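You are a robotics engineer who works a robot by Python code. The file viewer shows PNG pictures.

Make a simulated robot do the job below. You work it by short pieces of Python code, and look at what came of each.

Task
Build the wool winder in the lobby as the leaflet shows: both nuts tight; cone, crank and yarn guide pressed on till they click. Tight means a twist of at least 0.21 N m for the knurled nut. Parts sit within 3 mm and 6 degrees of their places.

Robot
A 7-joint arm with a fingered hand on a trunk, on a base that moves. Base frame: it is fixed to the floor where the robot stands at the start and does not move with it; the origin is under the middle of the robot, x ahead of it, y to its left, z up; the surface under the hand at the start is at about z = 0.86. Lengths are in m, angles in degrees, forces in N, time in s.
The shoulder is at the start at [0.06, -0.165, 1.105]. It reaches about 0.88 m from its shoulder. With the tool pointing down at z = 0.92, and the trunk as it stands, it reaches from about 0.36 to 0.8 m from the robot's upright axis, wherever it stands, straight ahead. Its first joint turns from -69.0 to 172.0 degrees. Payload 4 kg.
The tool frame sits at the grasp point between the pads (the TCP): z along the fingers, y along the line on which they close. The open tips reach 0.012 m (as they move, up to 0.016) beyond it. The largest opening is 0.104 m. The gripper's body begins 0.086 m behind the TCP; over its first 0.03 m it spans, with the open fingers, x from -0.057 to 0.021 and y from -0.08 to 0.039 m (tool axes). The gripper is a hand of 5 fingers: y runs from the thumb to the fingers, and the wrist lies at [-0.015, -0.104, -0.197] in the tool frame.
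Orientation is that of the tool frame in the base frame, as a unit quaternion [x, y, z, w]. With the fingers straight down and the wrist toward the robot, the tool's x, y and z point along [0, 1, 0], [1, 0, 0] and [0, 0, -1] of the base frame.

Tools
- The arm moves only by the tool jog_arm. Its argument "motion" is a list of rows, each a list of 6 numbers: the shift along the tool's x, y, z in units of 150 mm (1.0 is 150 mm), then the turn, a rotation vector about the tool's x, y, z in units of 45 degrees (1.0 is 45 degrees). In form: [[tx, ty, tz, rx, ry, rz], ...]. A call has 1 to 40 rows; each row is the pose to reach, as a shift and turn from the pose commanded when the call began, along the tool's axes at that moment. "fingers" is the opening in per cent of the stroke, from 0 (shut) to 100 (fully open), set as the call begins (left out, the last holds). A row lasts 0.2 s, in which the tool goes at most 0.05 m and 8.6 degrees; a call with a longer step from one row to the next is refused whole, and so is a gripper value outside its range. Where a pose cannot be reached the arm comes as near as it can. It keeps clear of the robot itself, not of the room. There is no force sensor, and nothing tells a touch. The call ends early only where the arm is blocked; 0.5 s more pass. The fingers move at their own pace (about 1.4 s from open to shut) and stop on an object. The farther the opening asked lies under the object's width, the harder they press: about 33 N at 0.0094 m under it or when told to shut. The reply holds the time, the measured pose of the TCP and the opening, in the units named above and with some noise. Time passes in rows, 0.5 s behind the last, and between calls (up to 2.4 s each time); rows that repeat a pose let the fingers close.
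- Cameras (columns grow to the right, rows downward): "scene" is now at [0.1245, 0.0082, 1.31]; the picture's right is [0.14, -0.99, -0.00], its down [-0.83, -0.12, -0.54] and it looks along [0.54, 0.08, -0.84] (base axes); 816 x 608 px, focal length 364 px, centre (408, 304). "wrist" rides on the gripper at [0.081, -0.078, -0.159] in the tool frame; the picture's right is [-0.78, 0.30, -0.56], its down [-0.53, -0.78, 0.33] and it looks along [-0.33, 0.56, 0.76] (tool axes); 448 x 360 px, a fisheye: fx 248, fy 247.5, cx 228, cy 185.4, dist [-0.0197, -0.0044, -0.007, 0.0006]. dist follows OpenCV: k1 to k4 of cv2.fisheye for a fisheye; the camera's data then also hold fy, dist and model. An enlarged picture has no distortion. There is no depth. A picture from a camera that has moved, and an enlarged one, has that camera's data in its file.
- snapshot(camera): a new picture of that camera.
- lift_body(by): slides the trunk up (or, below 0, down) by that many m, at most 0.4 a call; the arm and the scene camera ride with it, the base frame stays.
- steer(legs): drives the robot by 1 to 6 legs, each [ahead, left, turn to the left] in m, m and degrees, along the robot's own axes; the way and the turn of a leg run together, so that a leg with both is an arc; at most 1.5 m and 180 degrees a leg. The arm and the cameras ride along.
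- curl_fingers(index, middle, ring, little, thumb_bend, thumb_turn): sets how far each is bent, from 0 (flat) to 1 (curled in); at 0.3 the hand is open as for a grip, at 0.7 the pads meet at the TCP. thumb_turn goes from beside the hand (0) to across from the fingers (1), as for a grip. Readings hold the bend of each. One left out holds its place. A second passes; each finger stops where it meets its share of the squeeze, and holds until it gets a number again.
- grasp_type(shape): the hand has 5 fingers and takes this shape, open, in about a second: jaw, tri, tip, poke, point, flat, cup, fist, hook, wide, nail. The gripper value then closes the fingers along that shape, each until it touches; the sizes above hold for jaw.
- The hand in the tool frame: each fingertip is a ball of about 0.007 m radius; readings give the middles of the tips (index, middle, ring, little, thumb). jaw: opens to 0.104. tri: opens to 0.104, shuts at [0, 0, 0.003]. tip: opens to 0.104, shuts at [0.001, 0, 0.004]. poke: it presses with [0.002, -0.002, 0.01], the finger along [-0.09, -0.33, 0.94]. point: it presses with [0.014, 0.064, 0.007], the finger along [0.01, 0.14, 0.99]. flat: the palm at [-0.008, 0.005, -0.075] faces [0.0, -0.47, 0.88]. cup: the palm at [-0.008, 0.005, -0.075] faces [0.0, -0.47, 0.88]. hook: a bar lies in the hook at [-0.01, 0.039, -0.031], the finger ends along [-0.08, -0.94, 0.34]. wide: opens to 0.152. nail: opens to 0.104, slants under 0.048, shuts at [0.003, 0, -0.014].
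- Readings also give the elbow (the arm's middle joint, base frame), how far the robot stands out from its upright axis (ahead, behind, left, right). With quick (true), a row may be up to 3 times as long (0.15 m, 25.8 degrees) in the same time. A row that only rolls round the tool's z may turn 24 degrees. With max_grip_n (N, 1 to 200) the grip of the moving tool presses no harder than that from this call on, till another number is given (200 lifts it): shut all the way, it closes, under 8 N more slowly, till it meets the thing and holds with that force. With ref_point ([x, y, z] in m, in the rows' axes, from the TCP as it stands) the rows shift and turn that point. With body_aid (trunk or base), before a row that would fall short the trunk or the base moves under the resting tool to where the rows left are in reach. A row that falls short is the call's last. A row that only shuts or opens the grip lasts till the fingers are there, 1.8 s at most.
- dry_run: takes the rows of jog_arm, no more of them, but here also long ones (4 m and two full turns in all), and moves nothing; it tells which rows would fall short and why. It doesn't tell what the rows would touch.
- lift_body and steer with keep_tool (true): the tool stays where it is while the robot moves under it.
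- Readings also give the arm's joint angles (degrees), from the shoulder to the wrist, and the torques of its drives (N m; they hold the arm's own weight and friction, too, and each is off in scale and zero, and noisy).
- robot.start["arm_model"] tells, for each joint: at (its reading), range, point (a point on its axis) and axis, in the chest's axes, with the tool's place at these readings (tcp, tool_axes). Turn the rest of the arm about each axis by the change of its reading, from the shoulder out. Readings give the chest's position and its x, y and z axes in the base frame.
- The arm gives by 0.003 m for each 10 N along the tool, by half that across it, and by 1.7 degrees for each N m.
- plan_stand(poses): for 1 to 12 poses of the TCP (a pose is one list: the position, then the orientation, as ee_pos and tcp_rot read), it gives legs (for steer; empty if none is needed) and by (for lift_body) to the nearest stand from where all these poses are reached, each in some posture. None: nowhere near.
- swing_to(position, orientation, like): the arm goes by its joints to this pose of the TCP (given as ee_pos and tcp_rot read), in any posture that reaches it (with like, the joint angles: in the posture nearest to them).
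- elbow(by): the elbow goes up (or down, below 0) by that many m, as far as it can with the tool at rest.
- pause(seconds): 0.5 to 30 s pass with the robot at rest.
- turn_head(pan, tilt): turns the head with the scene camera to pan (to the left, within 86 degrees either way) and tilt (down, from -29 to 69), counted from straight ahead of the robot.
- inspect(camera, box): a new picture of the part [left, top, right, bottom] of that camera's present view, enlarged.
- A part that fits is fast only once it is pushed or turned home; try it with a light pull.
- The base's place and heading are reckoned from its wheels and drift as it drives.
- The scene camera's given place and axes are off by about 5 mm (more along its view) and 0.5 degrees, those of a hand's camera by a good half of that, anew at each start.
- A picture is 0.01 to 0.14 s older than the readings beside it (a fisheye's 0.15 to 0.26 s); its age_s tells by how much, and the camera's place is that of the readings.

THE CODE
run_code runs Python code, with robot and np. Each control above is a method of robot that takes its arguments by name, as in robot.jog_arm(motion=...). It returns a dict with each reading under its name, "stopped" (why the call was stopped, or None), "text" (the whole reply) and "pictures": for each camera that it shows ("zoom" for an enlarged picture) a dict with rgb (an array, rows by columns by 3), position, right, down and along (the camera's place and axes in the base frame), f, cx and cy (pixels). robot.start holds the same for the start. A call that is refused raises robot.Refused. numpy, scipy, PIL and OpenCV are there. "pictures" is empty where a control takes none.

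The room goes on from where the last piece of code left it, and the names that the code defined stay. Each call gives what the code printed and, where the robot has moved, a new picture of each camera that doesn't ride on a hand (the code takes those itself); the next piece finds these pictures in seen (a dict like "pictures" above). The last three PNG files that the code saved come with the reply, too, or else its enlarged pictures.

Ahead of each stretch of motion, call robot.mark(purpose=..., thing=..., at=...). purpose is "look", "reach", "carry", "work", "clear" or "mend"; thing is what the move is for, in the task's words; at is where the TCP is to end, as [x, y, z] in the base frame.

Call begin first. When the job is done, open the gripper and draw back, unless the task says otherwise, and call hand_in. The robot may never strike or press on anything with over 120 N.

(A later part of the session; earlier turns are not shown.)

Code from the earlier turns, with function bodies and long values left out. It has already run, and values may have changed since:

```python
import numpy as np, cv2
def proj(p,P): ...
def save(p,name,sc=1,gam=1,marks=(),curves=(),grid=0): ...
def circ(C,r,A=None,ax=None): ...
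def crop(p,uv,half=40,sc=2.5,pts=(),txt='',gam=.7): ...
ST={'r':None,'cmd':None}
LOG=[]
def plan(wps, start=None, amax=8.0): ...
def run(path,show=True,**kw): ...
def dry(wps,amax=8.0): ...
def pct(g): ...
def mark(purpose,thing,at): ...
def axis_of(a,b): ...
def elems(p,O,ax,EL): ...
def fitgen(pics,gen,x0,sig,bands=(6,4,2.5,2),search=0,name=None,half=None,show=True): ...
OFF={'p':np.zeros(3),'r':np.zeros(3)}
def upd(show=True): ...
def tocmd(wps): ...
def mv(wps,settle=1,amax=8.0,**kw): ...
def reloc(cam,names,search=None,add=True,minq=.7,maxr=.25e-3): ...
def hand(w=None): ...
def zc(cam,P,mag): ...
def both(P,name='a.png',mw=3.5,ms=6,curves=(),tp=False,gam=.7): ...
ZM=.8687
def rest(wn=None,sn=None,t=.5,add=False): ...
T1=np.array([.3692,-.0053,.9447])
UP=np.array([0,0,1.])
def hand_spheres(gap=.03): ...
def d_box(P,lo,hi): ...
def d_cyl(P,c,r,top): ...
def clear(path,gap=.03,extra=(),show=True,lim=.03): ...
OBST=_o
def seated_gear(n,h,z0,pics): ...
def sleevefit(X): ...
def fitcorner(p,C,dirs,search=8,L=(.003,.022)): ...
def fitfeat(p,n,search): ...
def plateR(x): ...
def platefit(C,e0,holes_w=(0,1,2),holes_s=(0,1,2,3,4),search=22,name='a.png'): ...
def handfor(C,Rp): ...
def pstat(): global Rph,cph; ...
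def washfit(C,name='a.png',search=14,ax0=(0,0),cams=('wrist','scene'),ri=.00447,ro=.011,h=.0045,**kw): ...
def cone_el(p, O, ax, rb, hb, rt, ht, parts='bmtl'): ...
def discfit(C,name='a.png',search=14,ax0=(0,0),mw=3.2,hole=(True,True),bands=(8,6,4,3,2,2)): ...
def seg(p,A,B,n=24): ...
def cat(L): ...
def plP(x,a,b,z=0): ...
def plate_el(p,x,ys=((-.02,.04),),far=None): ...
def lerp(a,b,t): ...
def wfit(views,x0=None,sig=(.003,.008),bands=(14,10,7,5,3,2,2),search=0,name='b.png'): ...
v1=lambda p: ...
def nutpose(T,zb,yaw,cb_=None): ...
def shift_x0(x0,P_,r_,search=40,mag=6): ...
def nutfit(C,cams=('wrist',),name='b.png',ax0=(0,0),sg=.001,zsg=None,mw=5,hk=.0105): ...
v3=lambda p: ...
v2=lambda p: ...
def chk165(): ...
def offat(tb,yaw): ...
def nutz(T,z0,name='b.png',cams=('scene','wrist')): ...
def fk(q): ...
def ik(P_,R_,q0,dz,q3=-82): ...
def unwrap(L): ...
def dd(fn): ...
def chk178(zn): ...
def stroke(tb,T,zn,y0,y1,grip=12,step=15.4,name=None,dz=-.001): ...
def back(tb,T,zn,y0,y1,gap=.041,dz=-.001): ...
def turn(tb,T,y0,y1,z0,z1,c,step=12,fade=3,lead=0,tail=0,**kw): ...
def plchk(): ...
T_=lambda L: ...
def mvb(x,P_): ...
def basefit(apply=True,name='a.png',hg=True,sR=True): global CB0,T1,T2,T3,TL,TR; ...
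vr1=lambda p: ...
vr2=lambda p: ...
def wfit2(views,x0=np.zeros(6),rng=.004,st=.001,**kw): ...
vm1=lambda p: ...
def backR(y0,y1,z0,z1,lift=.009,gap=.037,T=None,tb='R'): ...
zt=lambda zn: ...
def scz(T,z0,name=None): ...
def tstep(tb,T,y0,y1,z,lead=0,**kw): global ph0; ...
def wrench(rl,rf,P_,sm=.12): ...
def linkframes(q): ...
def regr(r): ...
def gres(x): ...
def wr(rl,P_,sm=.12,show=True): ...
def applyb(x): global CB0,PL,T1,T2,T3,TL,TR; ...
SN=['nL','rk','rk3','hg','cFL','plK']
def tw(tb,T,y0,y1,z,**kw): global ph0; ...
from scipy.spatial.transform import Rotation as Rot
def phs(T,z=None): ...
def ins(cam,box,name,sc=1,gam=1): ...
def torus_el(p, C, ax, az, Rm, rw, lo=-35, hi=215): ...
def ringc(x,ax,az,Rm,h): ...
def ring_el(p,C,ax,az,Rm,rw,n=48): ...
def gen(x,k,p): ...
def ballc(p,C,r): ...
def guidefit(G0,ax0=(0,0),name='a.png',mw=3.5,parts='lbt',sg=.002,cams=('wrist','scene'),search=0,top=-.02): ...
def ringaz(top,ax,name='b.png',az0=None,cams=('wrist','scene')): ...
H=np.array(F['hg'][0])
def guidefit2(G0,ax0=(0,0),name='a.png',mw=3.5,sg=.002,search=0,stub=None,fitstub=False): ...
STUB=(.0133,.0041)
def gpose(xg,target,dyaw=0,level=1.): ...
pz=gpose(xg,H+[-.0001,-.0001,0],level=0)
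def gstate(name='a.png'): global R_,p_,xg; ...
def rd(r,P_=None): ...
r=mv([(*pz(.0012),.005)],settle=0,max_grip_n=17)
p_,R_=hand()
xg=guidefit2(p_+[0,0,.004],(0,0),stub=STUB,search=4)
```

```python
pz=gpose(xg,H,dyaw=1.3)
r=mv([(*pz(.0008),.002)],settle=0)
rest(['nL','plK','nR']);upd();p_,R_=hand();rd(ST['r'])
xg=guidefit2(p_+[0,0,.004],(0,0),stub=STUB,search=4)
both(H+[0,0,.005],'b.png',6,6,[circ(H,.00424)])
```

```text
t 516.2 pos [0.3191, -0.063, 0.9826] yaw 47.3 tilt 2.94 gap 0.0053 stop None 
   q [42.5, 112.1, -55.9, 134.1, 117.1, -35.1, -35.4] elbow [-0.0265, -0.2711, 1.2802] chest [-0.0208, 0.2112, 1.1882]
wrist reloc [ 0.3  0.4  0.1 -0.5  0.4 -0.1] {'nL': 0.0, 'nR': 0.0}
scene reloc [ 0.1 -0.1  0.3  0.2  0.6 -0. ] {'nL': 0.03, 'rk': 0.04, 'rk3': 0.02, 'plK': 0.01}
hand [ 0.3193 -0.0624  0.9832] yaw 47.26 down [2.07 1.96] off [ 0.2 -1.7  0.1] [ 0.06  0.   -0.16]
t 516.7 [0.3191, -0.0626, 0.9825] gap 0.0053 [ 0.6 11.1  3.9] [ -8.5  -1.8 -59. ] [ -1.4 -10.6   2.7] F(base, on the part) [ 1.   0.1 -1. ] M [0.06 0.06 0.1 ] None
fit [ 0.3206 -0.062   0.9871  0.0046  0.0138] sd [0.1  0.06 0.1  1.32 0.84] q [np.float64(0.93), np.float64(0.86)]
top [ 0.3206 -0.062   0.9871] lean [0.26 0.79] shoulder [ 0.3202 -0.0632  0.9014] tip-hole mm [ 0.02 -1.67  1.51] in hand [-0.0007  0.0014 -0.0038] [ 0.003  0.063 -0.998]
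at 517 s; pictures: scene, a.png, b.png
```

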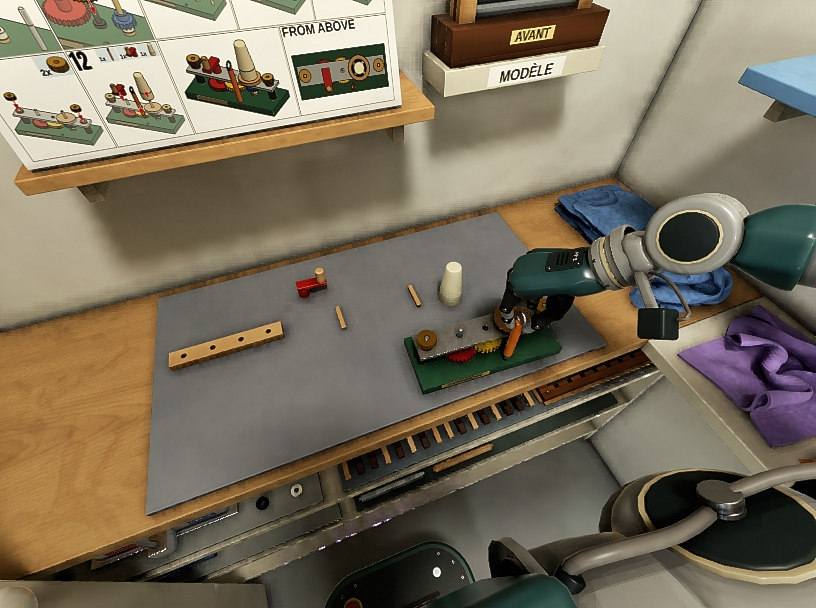

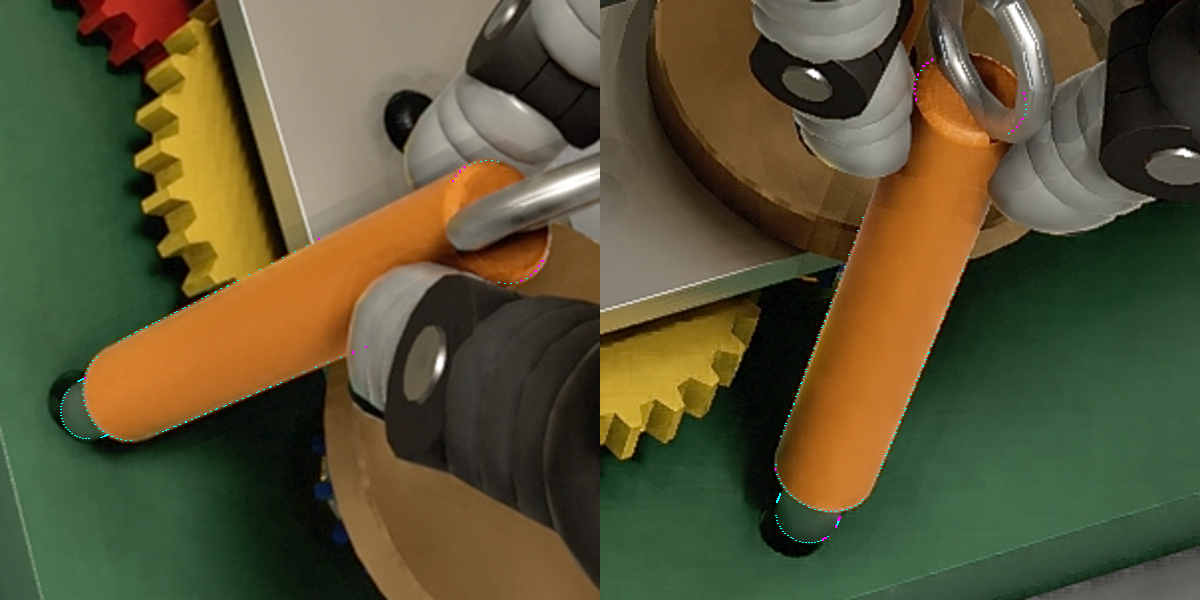

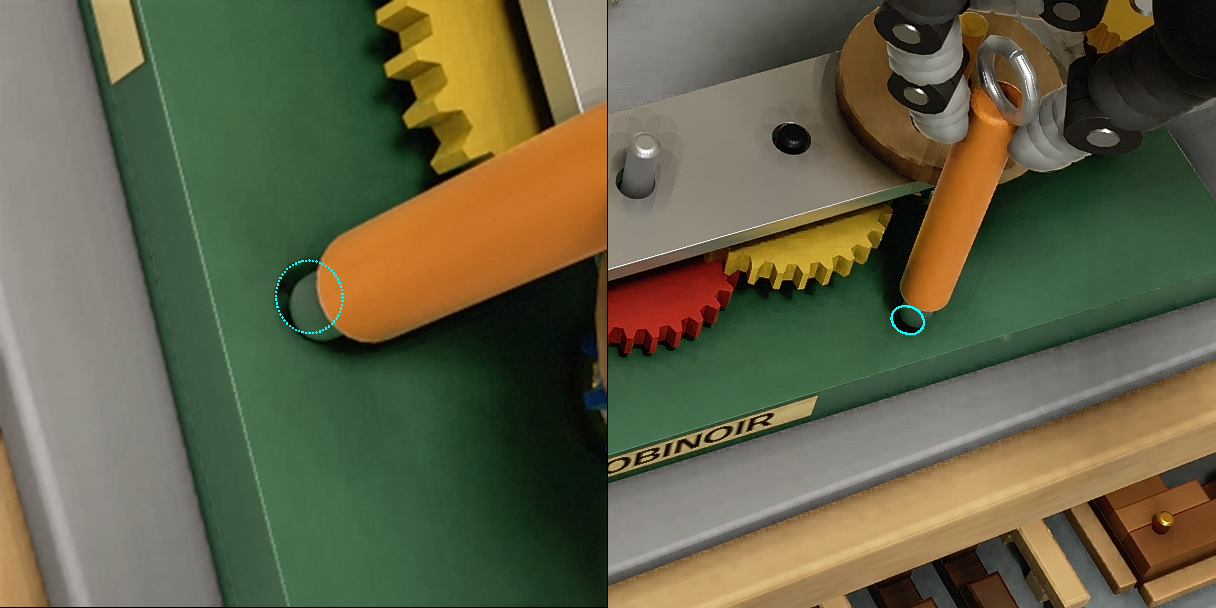

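```python
pz=gpose(xg,H,level=0)
r=mv([(*pz(.0005),.002)],settle=0)
rest(['nL','plK','nR']);upd();p_,R_=hand();rd(ST['r'])
xg=guidefit2(p_+[0,0,.004],xg[3:5],stub=STUB,search=4)
both(H+[0,0,.005],'b.png',6,6,[circ(H,.00424)])
```

```text
t 517.2 pos [0.3193, -0.0602, 0.9826] yaw 47.2 tilt 2.87 gap 0.0053 stop None 
   q [42.1, 112.0, -55.8, 134.5, 116.3, -34.7, -34.7] elbow [-0.0258, -0.2695, 1.2798] chest [-0.0206, 0.2113, 1.1882]
wrist reloc [ 0.5  0.7  0.5 -0.8  1.   1.5] {'nL': 0.02, 'nR': 0.01}
scene reloc [ 0.1 -0.1  0.3  0.2  0.7 -0. ] {'nL': 0.04, 'rk': 0.04, 'rk3': 0.02, 'plK': 0.03}
hand [ 0.3186 -0.0601  0.9816] yaw 47.28 down [2.09 2.  ] off [-0.4 -1.1 -0.5] [ 0.1  -0.02 -0.15]
t 517.7 [0.3193, -0.0603, 0.9825] gap 0.0053 [ 0.6 11.1  3.9] [ -8.5  -1.8 -59. ] [ -1.4 -10.6   2.7] F(base, on the part) [-0.7 -0.1  1.2] M [-0.   -0.04  0.05] None
fit [ 0.3202 -0.06    0.9856  0.0077  0.011 ] sd [0.09 0.06 0.11 1.2  0.83] q [np.float64(0.76), np.float64(0.79)]
top [ 0.3202 -0.06    0.9856] lean [0.44 0.63] shoulder [ 0.3196 -0.0609  0.8999] tip-hole mm [-0.66  0.63 -0.02] in hand [-0.0011  0.0014 -0.0039] [-0.001  0.064 -0.998]
at 518 s; pictures: scene, a.png, b.png
```

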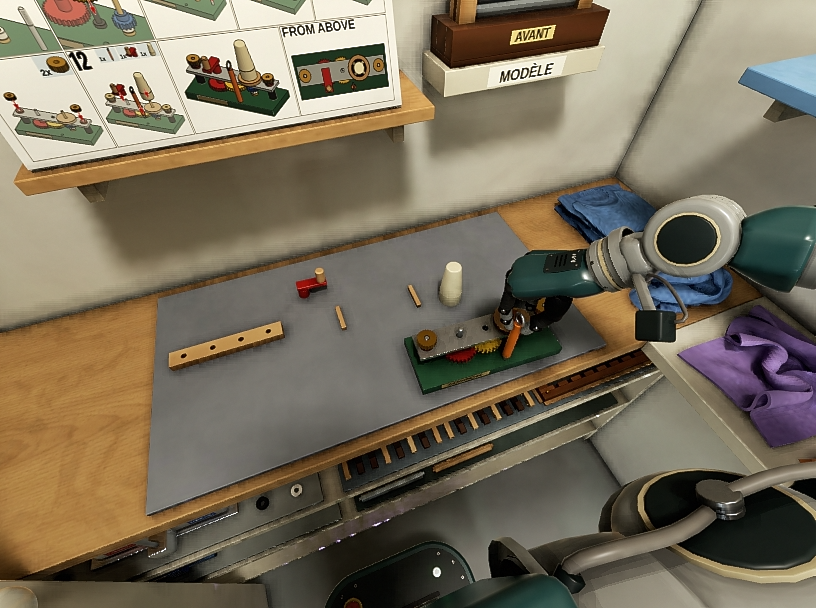

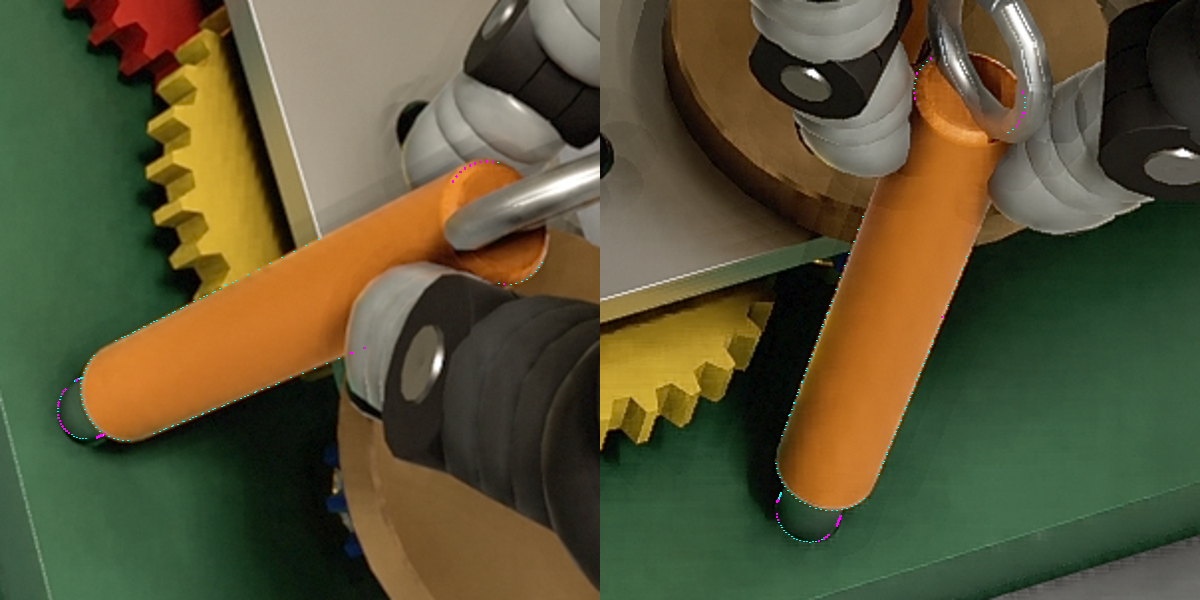

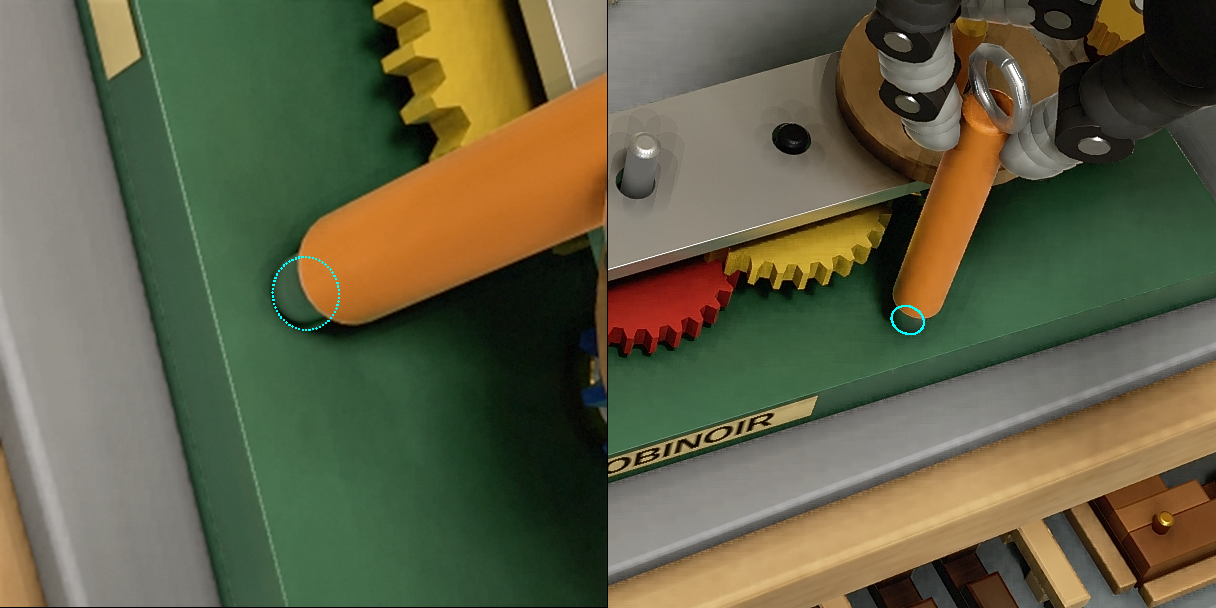

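```python
pz=gpose(xg,H+[-.0003,0,0],level=0)
mark('work','yarn guide',pz(-.0133)[0])
r=mv([(*pz(0),.002),(*pz(-.003),.0015),(*pz(-.008),.003)],settle=0);rd(r)
xg[2]=.9785;gstate()
```

```text
t 519.0 pos [0.3184, -0.0625, 0.9734] yaw 47.3 tilt 2.83 gap 0.0053 stop None 
   q [41.5, 111.4, -56.9, 134.2, 115.4, -33.6, -35.1] elbow [-0.0244, -0.2714, 1.2808] chest [-0.0206, 0.2113, 1.1882]
t 519.0 [0.3184, -0.0625, 0.9734] gap 0.0053 [ 0.6 11.1  3.9] [ -8.5  -1.8 -59. ] [ -1.4 -10.6   2.7] F(base, on the part) [ 1.3  0.5 -1.9] M [ 0.03 -0.    0.04] None
fit [ 0.3204 -0.0609  0.9773  0.0033  0.0123] sd [0.11 0.07 0.15 1.71 1.09] q [np.float64(0.7), np.float64(0.9)]
top [ 0.3204 -0.0609  0.9773] lean [0.19 0.71] shoulder [ 0.3201 -0.0619  0.8916] tip-hole mm [-0.09 -0.35 -8.02] in hand [-0.0006  0.0011 -0.0017] [ 0.001  0.061 -0.998]
hand [ 0.3192 -0.0612  0.9756]
at 519 s; pictures: scene, a.png
```

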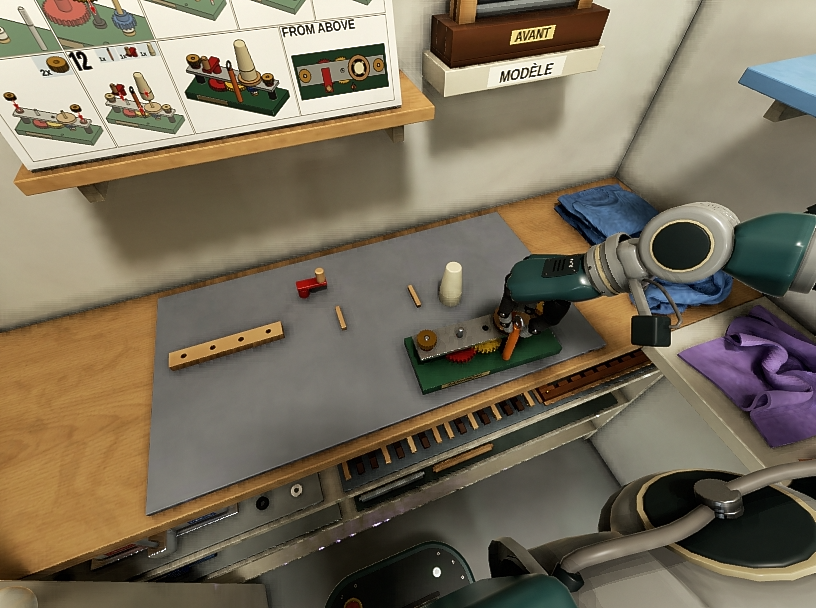

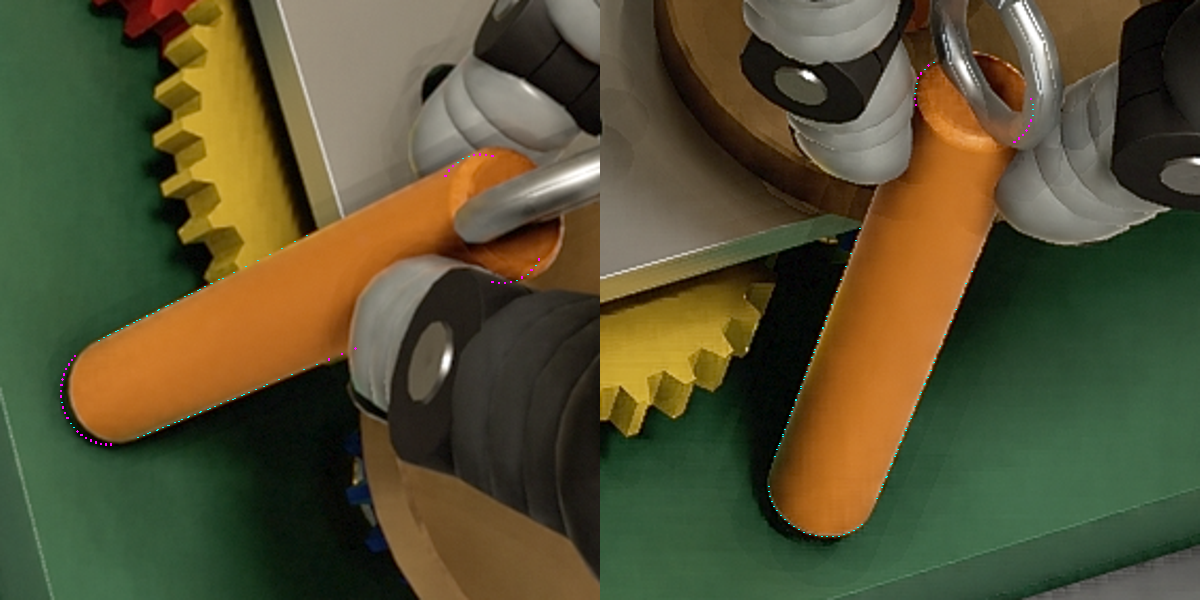

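```python
pz0=pz;sh=lambda dz,dx,dy:(pz0(dz)[0]+[dx,dy,0],pz0(dz)[1])
r=mv([(*sh(-.014,-.0002,-.0007),.003),(*sh(-.0295,-.0008,-.0008),.004)],settle=1);rd(r)
xg[2]=.9725;gstate()
```

```text
t 520.5 pos [0.3192, -0.0629, 0.9661] yaw 47.1 tilt 3.50 gap 0.0061 stop None 
   q [40.7, 110.8, -58.4, 133.9, 114.2, -31.4, -35.7] elbow [-0.0204, -0.2731, 1.2755] chest [-0.0243, 0.2134, 1.1903]
t 520.5 [0.3192, -0.0629, 0.9661] gap 0.0061 [ 0.6 11.1  3.9] [ -8.5  -1.8 -59. ] [ -0.6 -10.3   2.5] F(base, on the part) [  2.1   1.9 -30.2] M [0.07 0.05 0.18] None
fit [ 0.3205 -0.0614  0.9723  0.0008  0.0049] sd [0.11 0.06 0.12 1.58 0.93] q [np.float64(0.92), np.float64(0.89)]
top [ 0.3205 -0.0614  0.9723] lean [0.05 0.28] shoulder [ 0.3204 -0.0618  0.8866] tip-hole mm [  0.25  -0.16 -13.02] in hand [-0.0012  0.0016 -0.0068] [-0.012  0.066 -0.998]
hand [ 0.3189 -0.0615  0.9653]
at 521 s; pictures: scene, a.png
```

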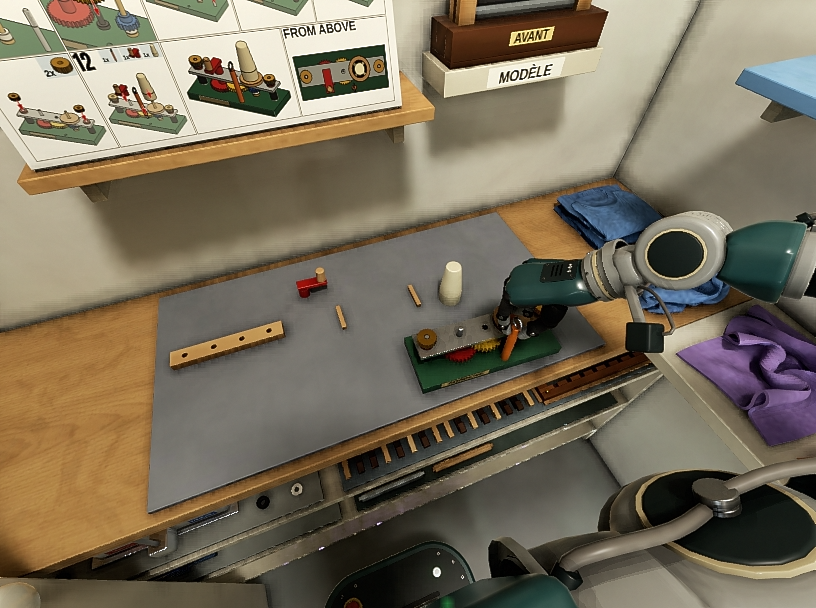

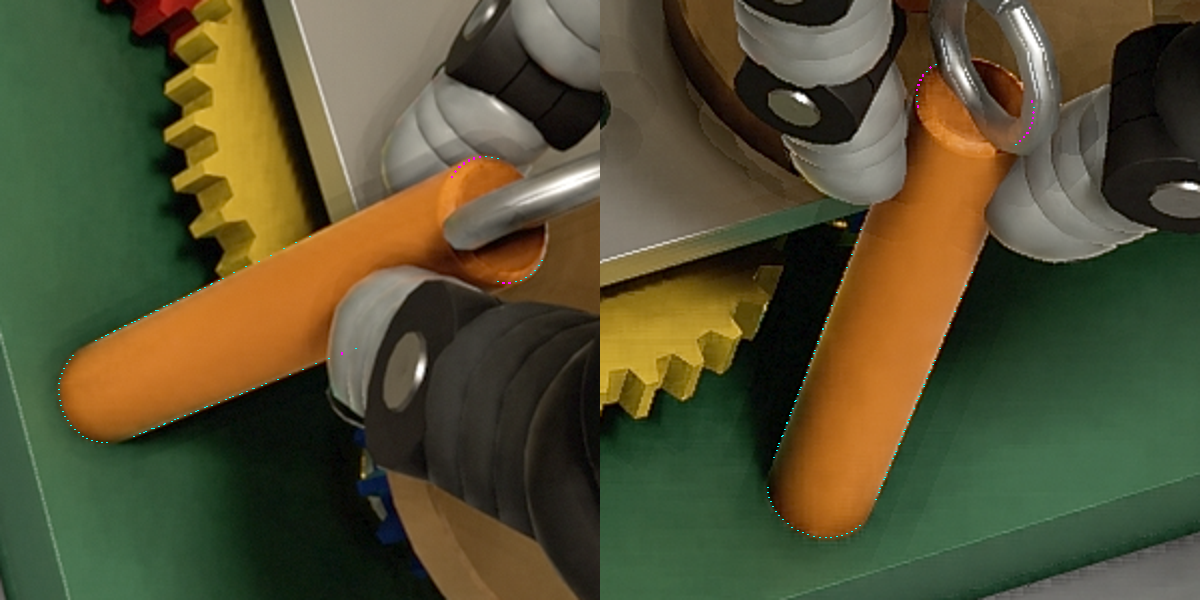

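```python
r=mv([(*sh(-.016,-.0003,-.0007),.005),(*sh(-.0112,-.0003,-.0007),.002)],settle=1);rd(r)
gstate()
```

```text
t 522.0 pos [0.3192, -0.063, 0.9685] yaw 47.3 tilt 2.83 gap 0.0051 stop None 
   q [41.3, 111.2, -57.8, 134.0, 115.2, -33.0, -35.6] elbow [-0.0223, -0.2729, 1.2765] chest [-0.0203, 0.2126, 1.1901]
t 522.0 [0.3192, -0.063, 0.9685] gap 0.0051 [ 0.6 11.1  3.9] [ -8.5  -1.8 -59. ] [  0.5 -11.3   2.7] F(base, on the part) [-1.3 -1.3  4.7] M [-0.06 -0.01 -0.01] None
fit [ 0.3203 -0.062   0.9724  0.001  -0.0021] sd [0.09 0.05 0.11 1.37 0.89] q [np.float64(0.93), np.float64(0.92)]
top [ 0.3203 -0.062   0.9724] lean [ 0.05 -0.12] shoulder [ 0.3202 -0.0618  0.8867] tip-hole mm [  0.06  -0.09 -12.89] in hand [-0.0008  0.0012 -0.0044] [-0.004  0.049 -0.999]
hand [ 0.319  -0.0622  0.9679]
at 522 s; pictures: scene, a.png
```

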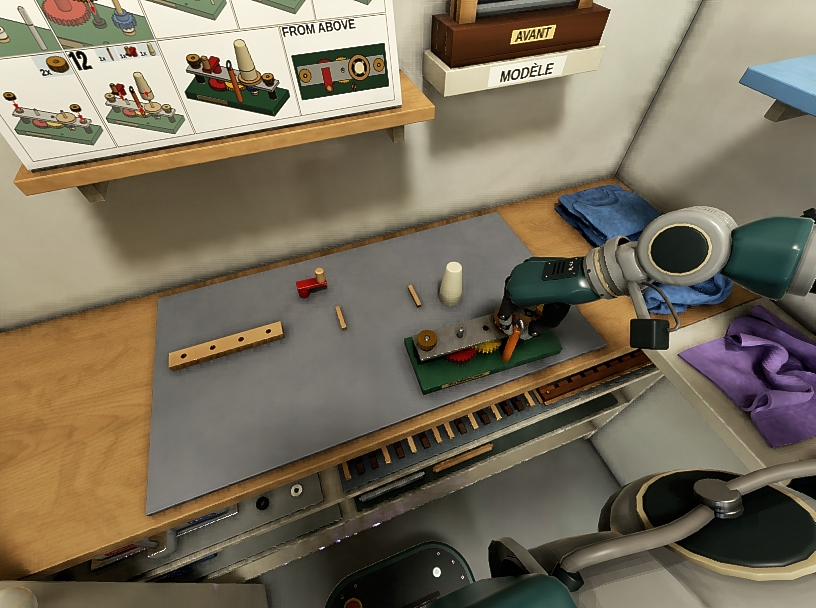

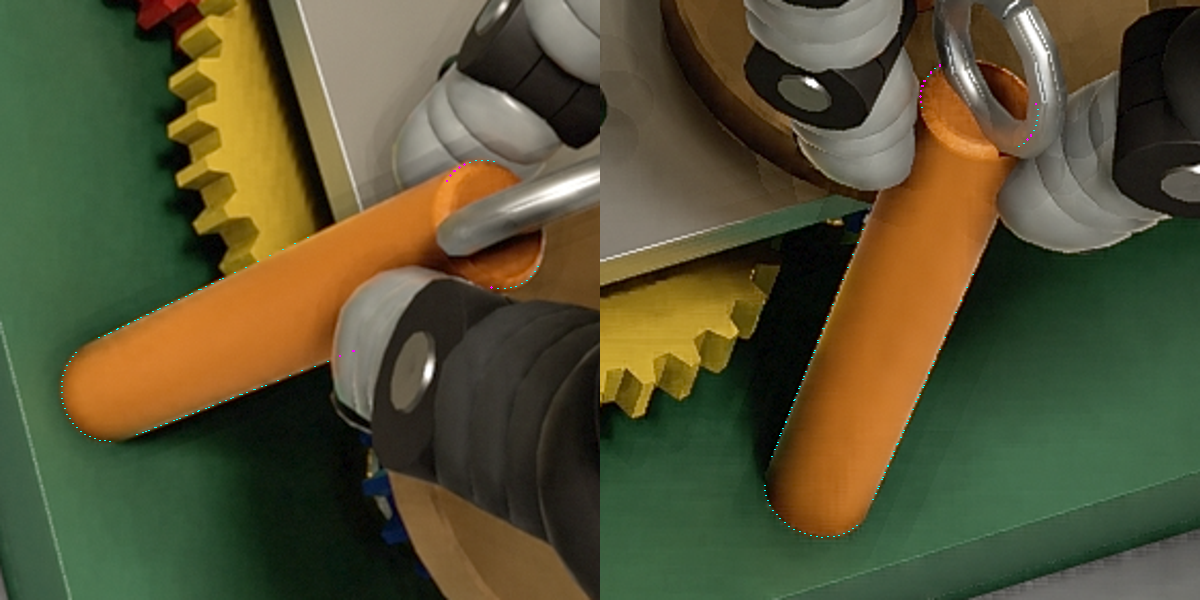

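```python
az=ringaz(xg[:3],UP,name='c.png')
reloc('scene',SN,add=False)
zs=zc('scene',np.array([.577,.2,.895]),6)
def boxc(O,az,l0,l1,w,z0,z1):
    e=np.array([np.cos(az),np.sin(az),0]);f=np.array([-np.sin(az),np.cos(az),0]);out=[]
    for z in(z0,z1):
        P=[O+e*a+f*b+[0,0,z] for a,b in((l0,-w),(l1,-w),(l1,w),(l0,w),(l0,-w))]
        out+=[np.linspace(P[i],P[i+1],25) for i in range(4)]
    return out
O=np.array([.577,.215,ZM]);azc=np.radians(-88)
cur=boxc(O,azc,-.01,.045,.0095,.022,.030)+[circ(O,.0085),circ(np.array([.5784,.1789,.9213]),.007)]
crp=crop(zs,proj(zs,np.array([[.577,.197,.897]]))[0],130,4)
crp.save('a.png')
save(zs,'b.png',1.5,.8,curves=cur)
```

```text
fit [ 0.0162 -0.0005 -0.    ] sd [3.57 0.09 0.02] q [np.float64(0.69), np.float64(0.25)]
ring azimuth 0.9
scene reloc [ 0.1 -0.1  0.2  0.2  0.7 -0.1] {'nL': 0.03, 'rk': 0.02, 'rk3': 0.0, 'plK': 0.01}
at 522 s; pictures: c.png, a.png, b.png
```

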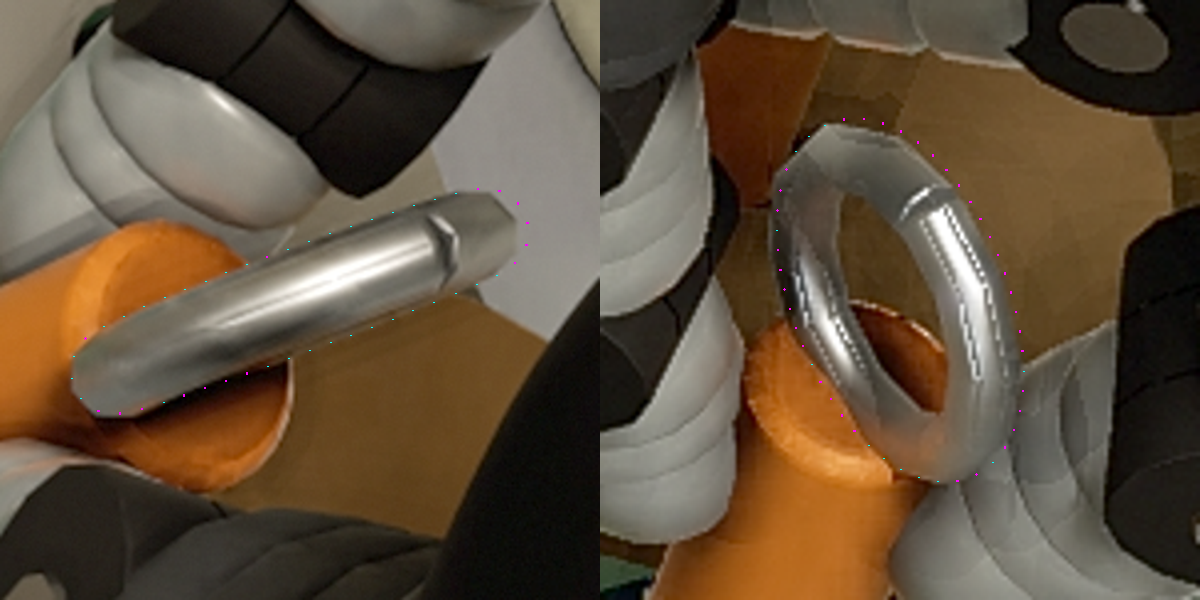

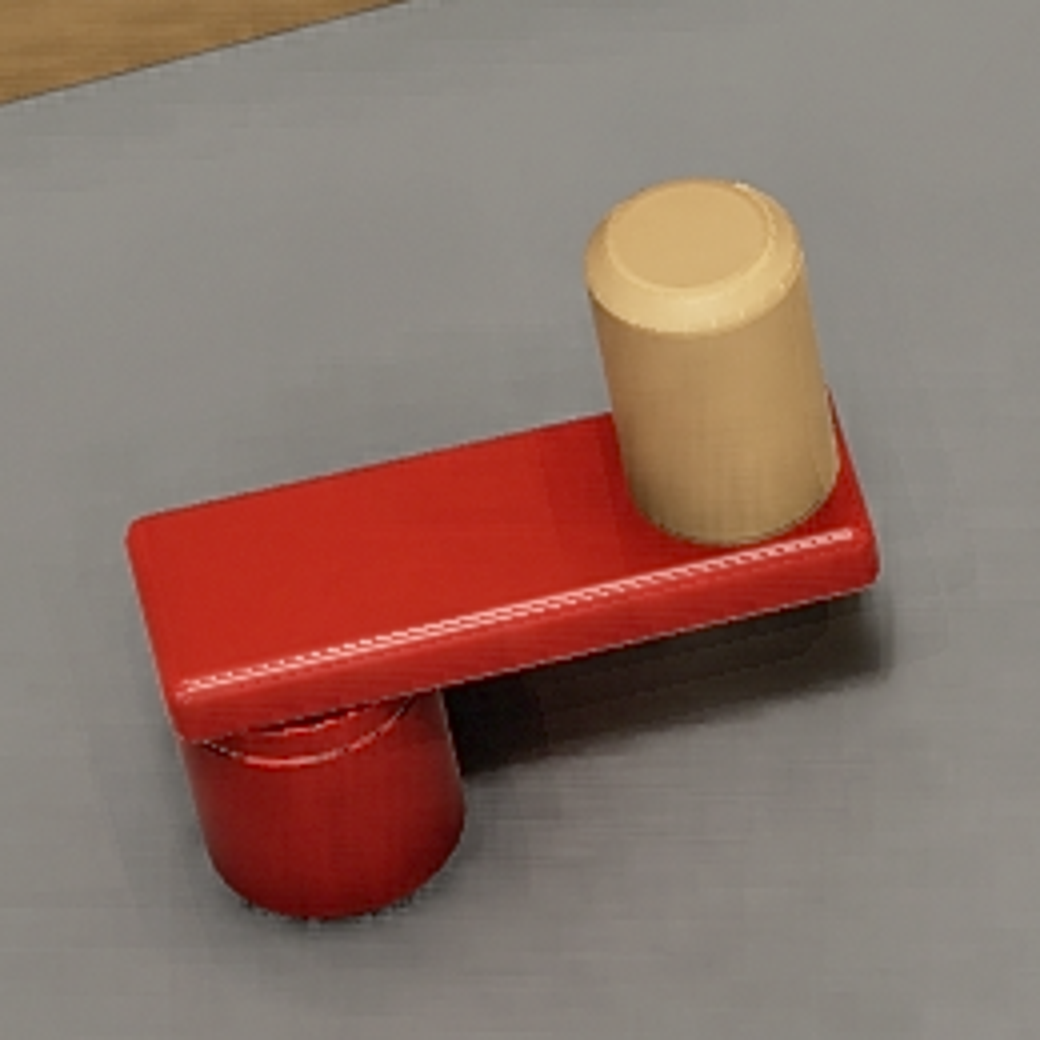

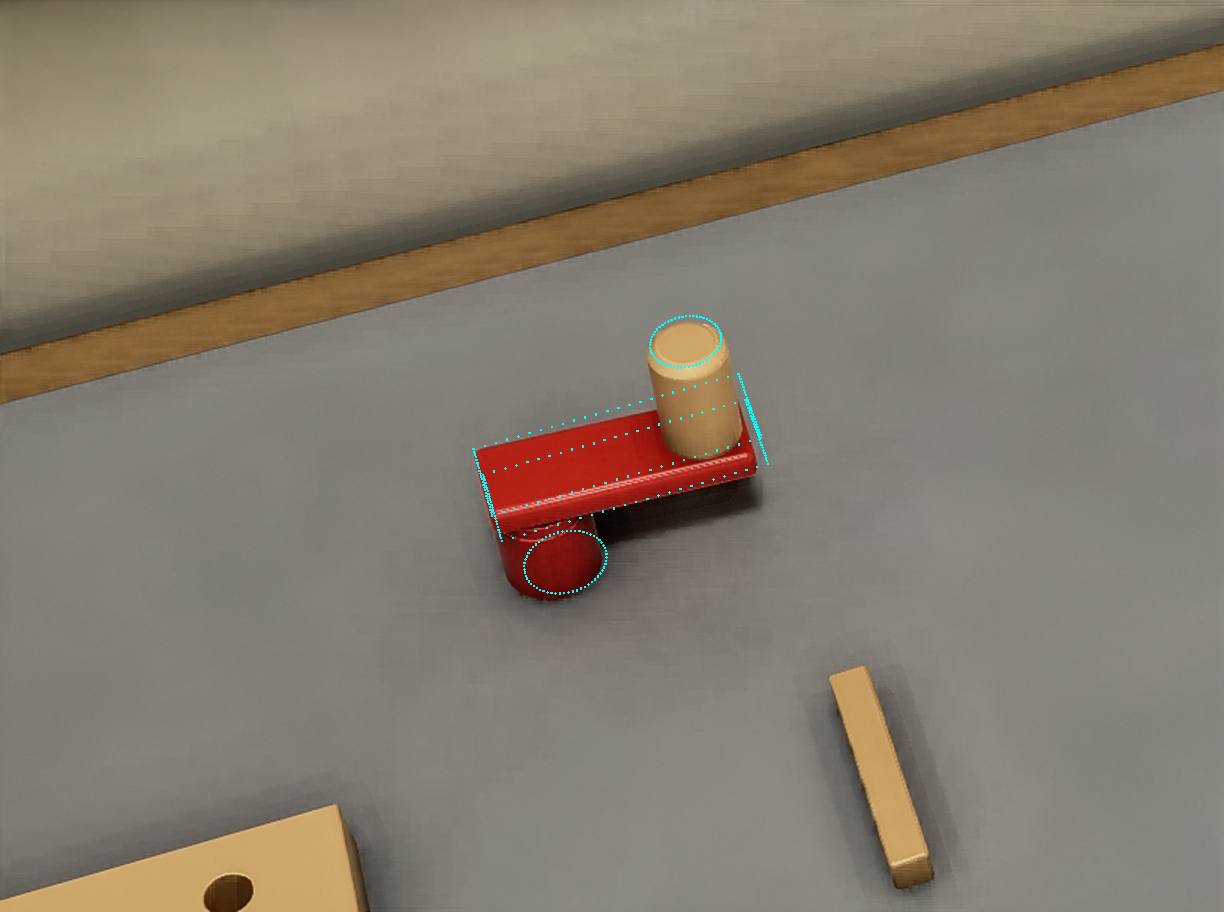

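```python
def frame(az,lx=0,ly=0):
    ax=axis_of(lx,ly);e=np.array([np.cos(az),np.sin(az),0]);e-=ax*(e@ax);e/=np.linalg.norm(e);return e,np.cross(ax,e),ax
def crank_el(p,O,az,lx,ly,D,parts='hakt'):
    rh,w,z0,z1,l0,l1,lk,rk,zk=D;e,f,ax=frame(az,lx,ly);P=lambda a,b,z:O+e*a+f*b+ax*z;v=p['position']-P((l0+l1)/2,0,z1);L=[];rr=.0004
    if 'h' in parts: L.append(elems(p,O,ax,[('c',rh-.0002,.0003,0,75),('l',rh,.002,.010)]))
    if 'a' in parts:
        s=np.sign(v@f);t=np.sign(v@e)
        L.append(seg(p,P(l0+.002,-s*(w-rr),z1-rr),P(lk-.012,-s*(w-rr),z1-rr),24))
        L.append(seg(p,P(l0+.002,s*(w-rr),z0+rr),P(l1-.002,s*(w-rr),z0+rr),36))
        a0=z0+rr if (p['position']-P(l0,0,z1))@e<0 else z1-rr;a1=z0+rr if (p['position']-P(l1,0,z1))@e>0 else z1-rr
        L.append(seg(p,P(l0+rr,-w+.002,a0),P(l0+rr,w-.002,a0),14));L.append(seg(p,P(l1-rr,s*(w-.002),a1),P(l1-rr,s*.002,a1),8))
    if 'k' in parts: L.append(elems(p,O+e*lk,ax,[('l',rk,z1+.008,zk-.003),('c',rk,z1,0,60),('c',rk,zk-.002,0,60),('c',rk-.002,zk,0,180)]))
    return cat(L)
D0=[.0095,.0095,.022,.030,-.0095,.044,.036,.008,.0526]
gen=lambda x,k,p:crank_el(p,np.r_[x[:2],ZM],x[2],0,0,x[3:])
xc,_=fitgen([zs],gen,[.5755,.217,np.radians(-90),*D0],[.003,.003,.05]+[.001]*9,bands=(8,6,4,3,2,2),name='a.png')
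print(np.degrees(xc[2]),(xc[3:]*1e3).round(2))
for y in(-94,):
    W=[(np.r_[p_[:2],1.015],47,.02),(np.array([.577,.215,.95]),0,.05),(np.array([.577,.215,.899]),0,.02),(np.array([.56,.2,.93]),0,.02),(np.r_[T1[:2]+[.02,.03],1.0],y+10,.05),(np.r_[T1[:2],.99],y,.02),(np.r_[T1[:2],.94],y,.02)]
    dry(tocmd(W))
```

```text
fit [ 0.5772  0.217  -1.6172  0.01    0.01    0.023   0.029  -0.009   0.0458  0.0375  0.0078  0.0552] sd [0.16 0.06 4.86 0.07 0.24 0.3  0.31 0.15 0.14 0.09 0.05 0.25] q [np.float64(0.66)]
-92.6588649411602 [10.02 10.02 23.01 28.99 -9.01 45.75 37.53  7.78 55.15]
every row is in reach
fingertips at the last pose, as now bent (base frame): [[0.362, -0.009, 0.936], [0.353, 0.005, 0.999], [0.337, 0.008, 1.006], [0.326, 0.011, 1.011], [0.363, 0.013, 0.937]]
at 522 s; pictures: scene, a.png
```

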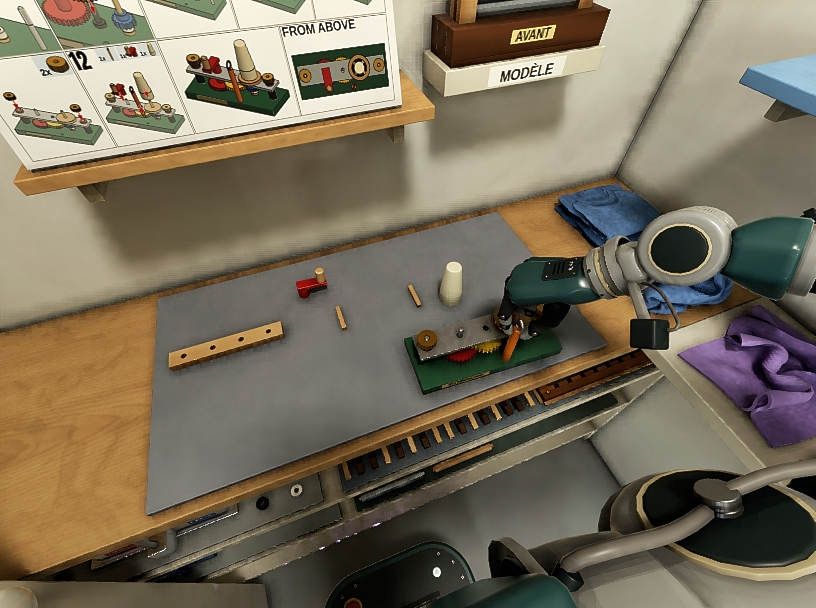

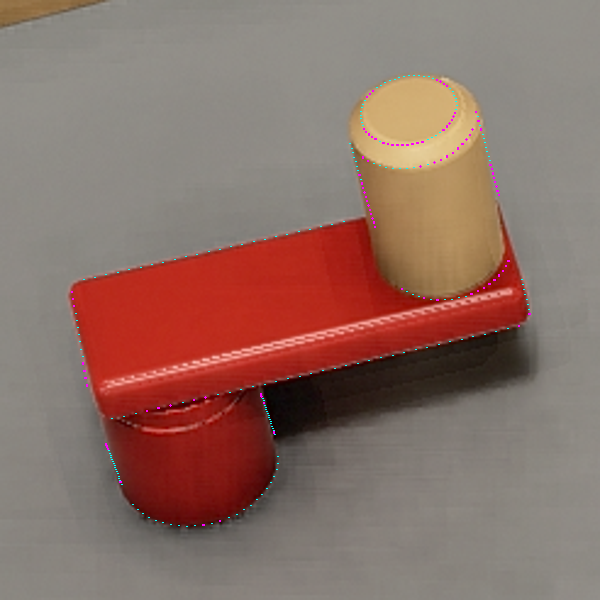

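```python
OBST['guide']=('c',H[:2].copy(),.0066,.9725);OBST['ring']=('b',[H[0]-.0112,H[1]-.0025,.972],[H[0]+.0112,H[1]+.0025,.993])
OBST['knob']=('c',np.array([.5755,.1795]),.008,.924)
p_,R_=hand();OFF['p']=np.array([-.0005,-.0013,-.0004])
YC=-2.7;CK=np.array([.5772,.217,ZM])
W=[(p_+[0,0,.012],R_,.008),(p_+[0,0,.046],44,.02),(np.array([.36,-.02,1.025]),36,.04),(np.array([.53,.175,.985]),4,.048),(np.r_[CK[:2]+[0,-.002],.948],YC,.025)]
dry(tocmd(W));pl=plan(W,start=(p_,R_));clear(pl,.034);clear(pl[-1:],.104);print(len(pl))
```

```text
every row is in reach
fingertips at the last pose, as now bent (base frame): [[0.588, 0.215, 0.944], [0.574, 0.206, 1.007], [0.572, 0.19, 1.014], [0.569, 0.178, 1.019], [0.566, 0.215, 0.945]]
clearance mm (row, sphere): {'knob': (28, 12, 25), 'guide': (9, 0, 25), 'ring': (7, 1, 25)} of 14
clearance mm (row, sphere): {} of 1
14
at 522 s; pictures: scene
```

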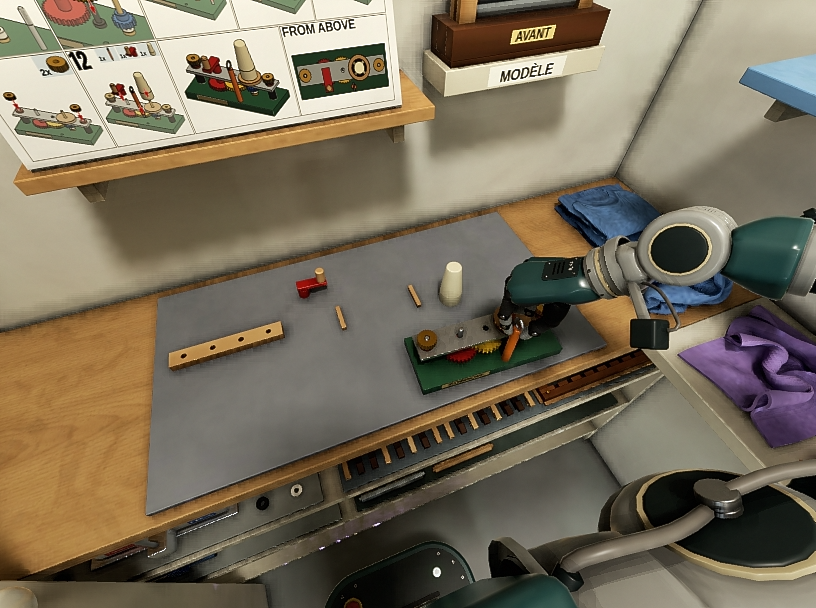

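```python
mark('clear','yarn guide',p_)
r=run([sh(-.0125,-.0003,-.0007) if False else ST['cmd']],fingers=pct(.036));rd(r)
gstate();az=ringaz(xg[:3],UP,name='c.png')
```

```text
t 523.5 pos [0.3171, -0.0624, 0.9694] yaw 47.3 tilt 2.87 gap 0.0365 stop None 
   q [41.4, 111.3, -57.6, 134.1, 115.3, -33.1, -35.6] elbow [-0.0271, -0.273, 1.2771] chest [-0.0213, 0.2117, 1.1902]
t 523.5 [0.3171, -0.0624, 0.9694] gap 0.0365 [ 0.6 24.8  3.5] [ -8.   -3.9 -48.3] [ -1.3 -26.2   3.1] F(base, on the part) [ 0.1  0.8 -1.1] M [-0.03 -0.04  0.  ] None
fit [ 0.3202 -0.0618  0.9726  0.0003 -0.0014] sd [0.09 0.05 0.11 1.37 0.91] q [np.float64(0.93), np.float64(0.93)]
top [ 0.3202 -0.0618  0.9726] lean [ 0.02 -0.08] shoulder [ 0.3202 -0.0617  0.8869] tip-hole mm [  0.05   0.01 -12.72] in hand [-0.0006  0.0017 -0.0027] [-0.006  0.051 -0.999]
hand [ 0.3187 -0.0626  0.9698]
fit [ 0.0117 -0.0002  0.0001] sd [3.84 0.1  0.03] q [np.float64(0.5), np.float64(0.27)]
ring azimuth 0.7
at 524 s; pictures: scene, a.png, c.png
```

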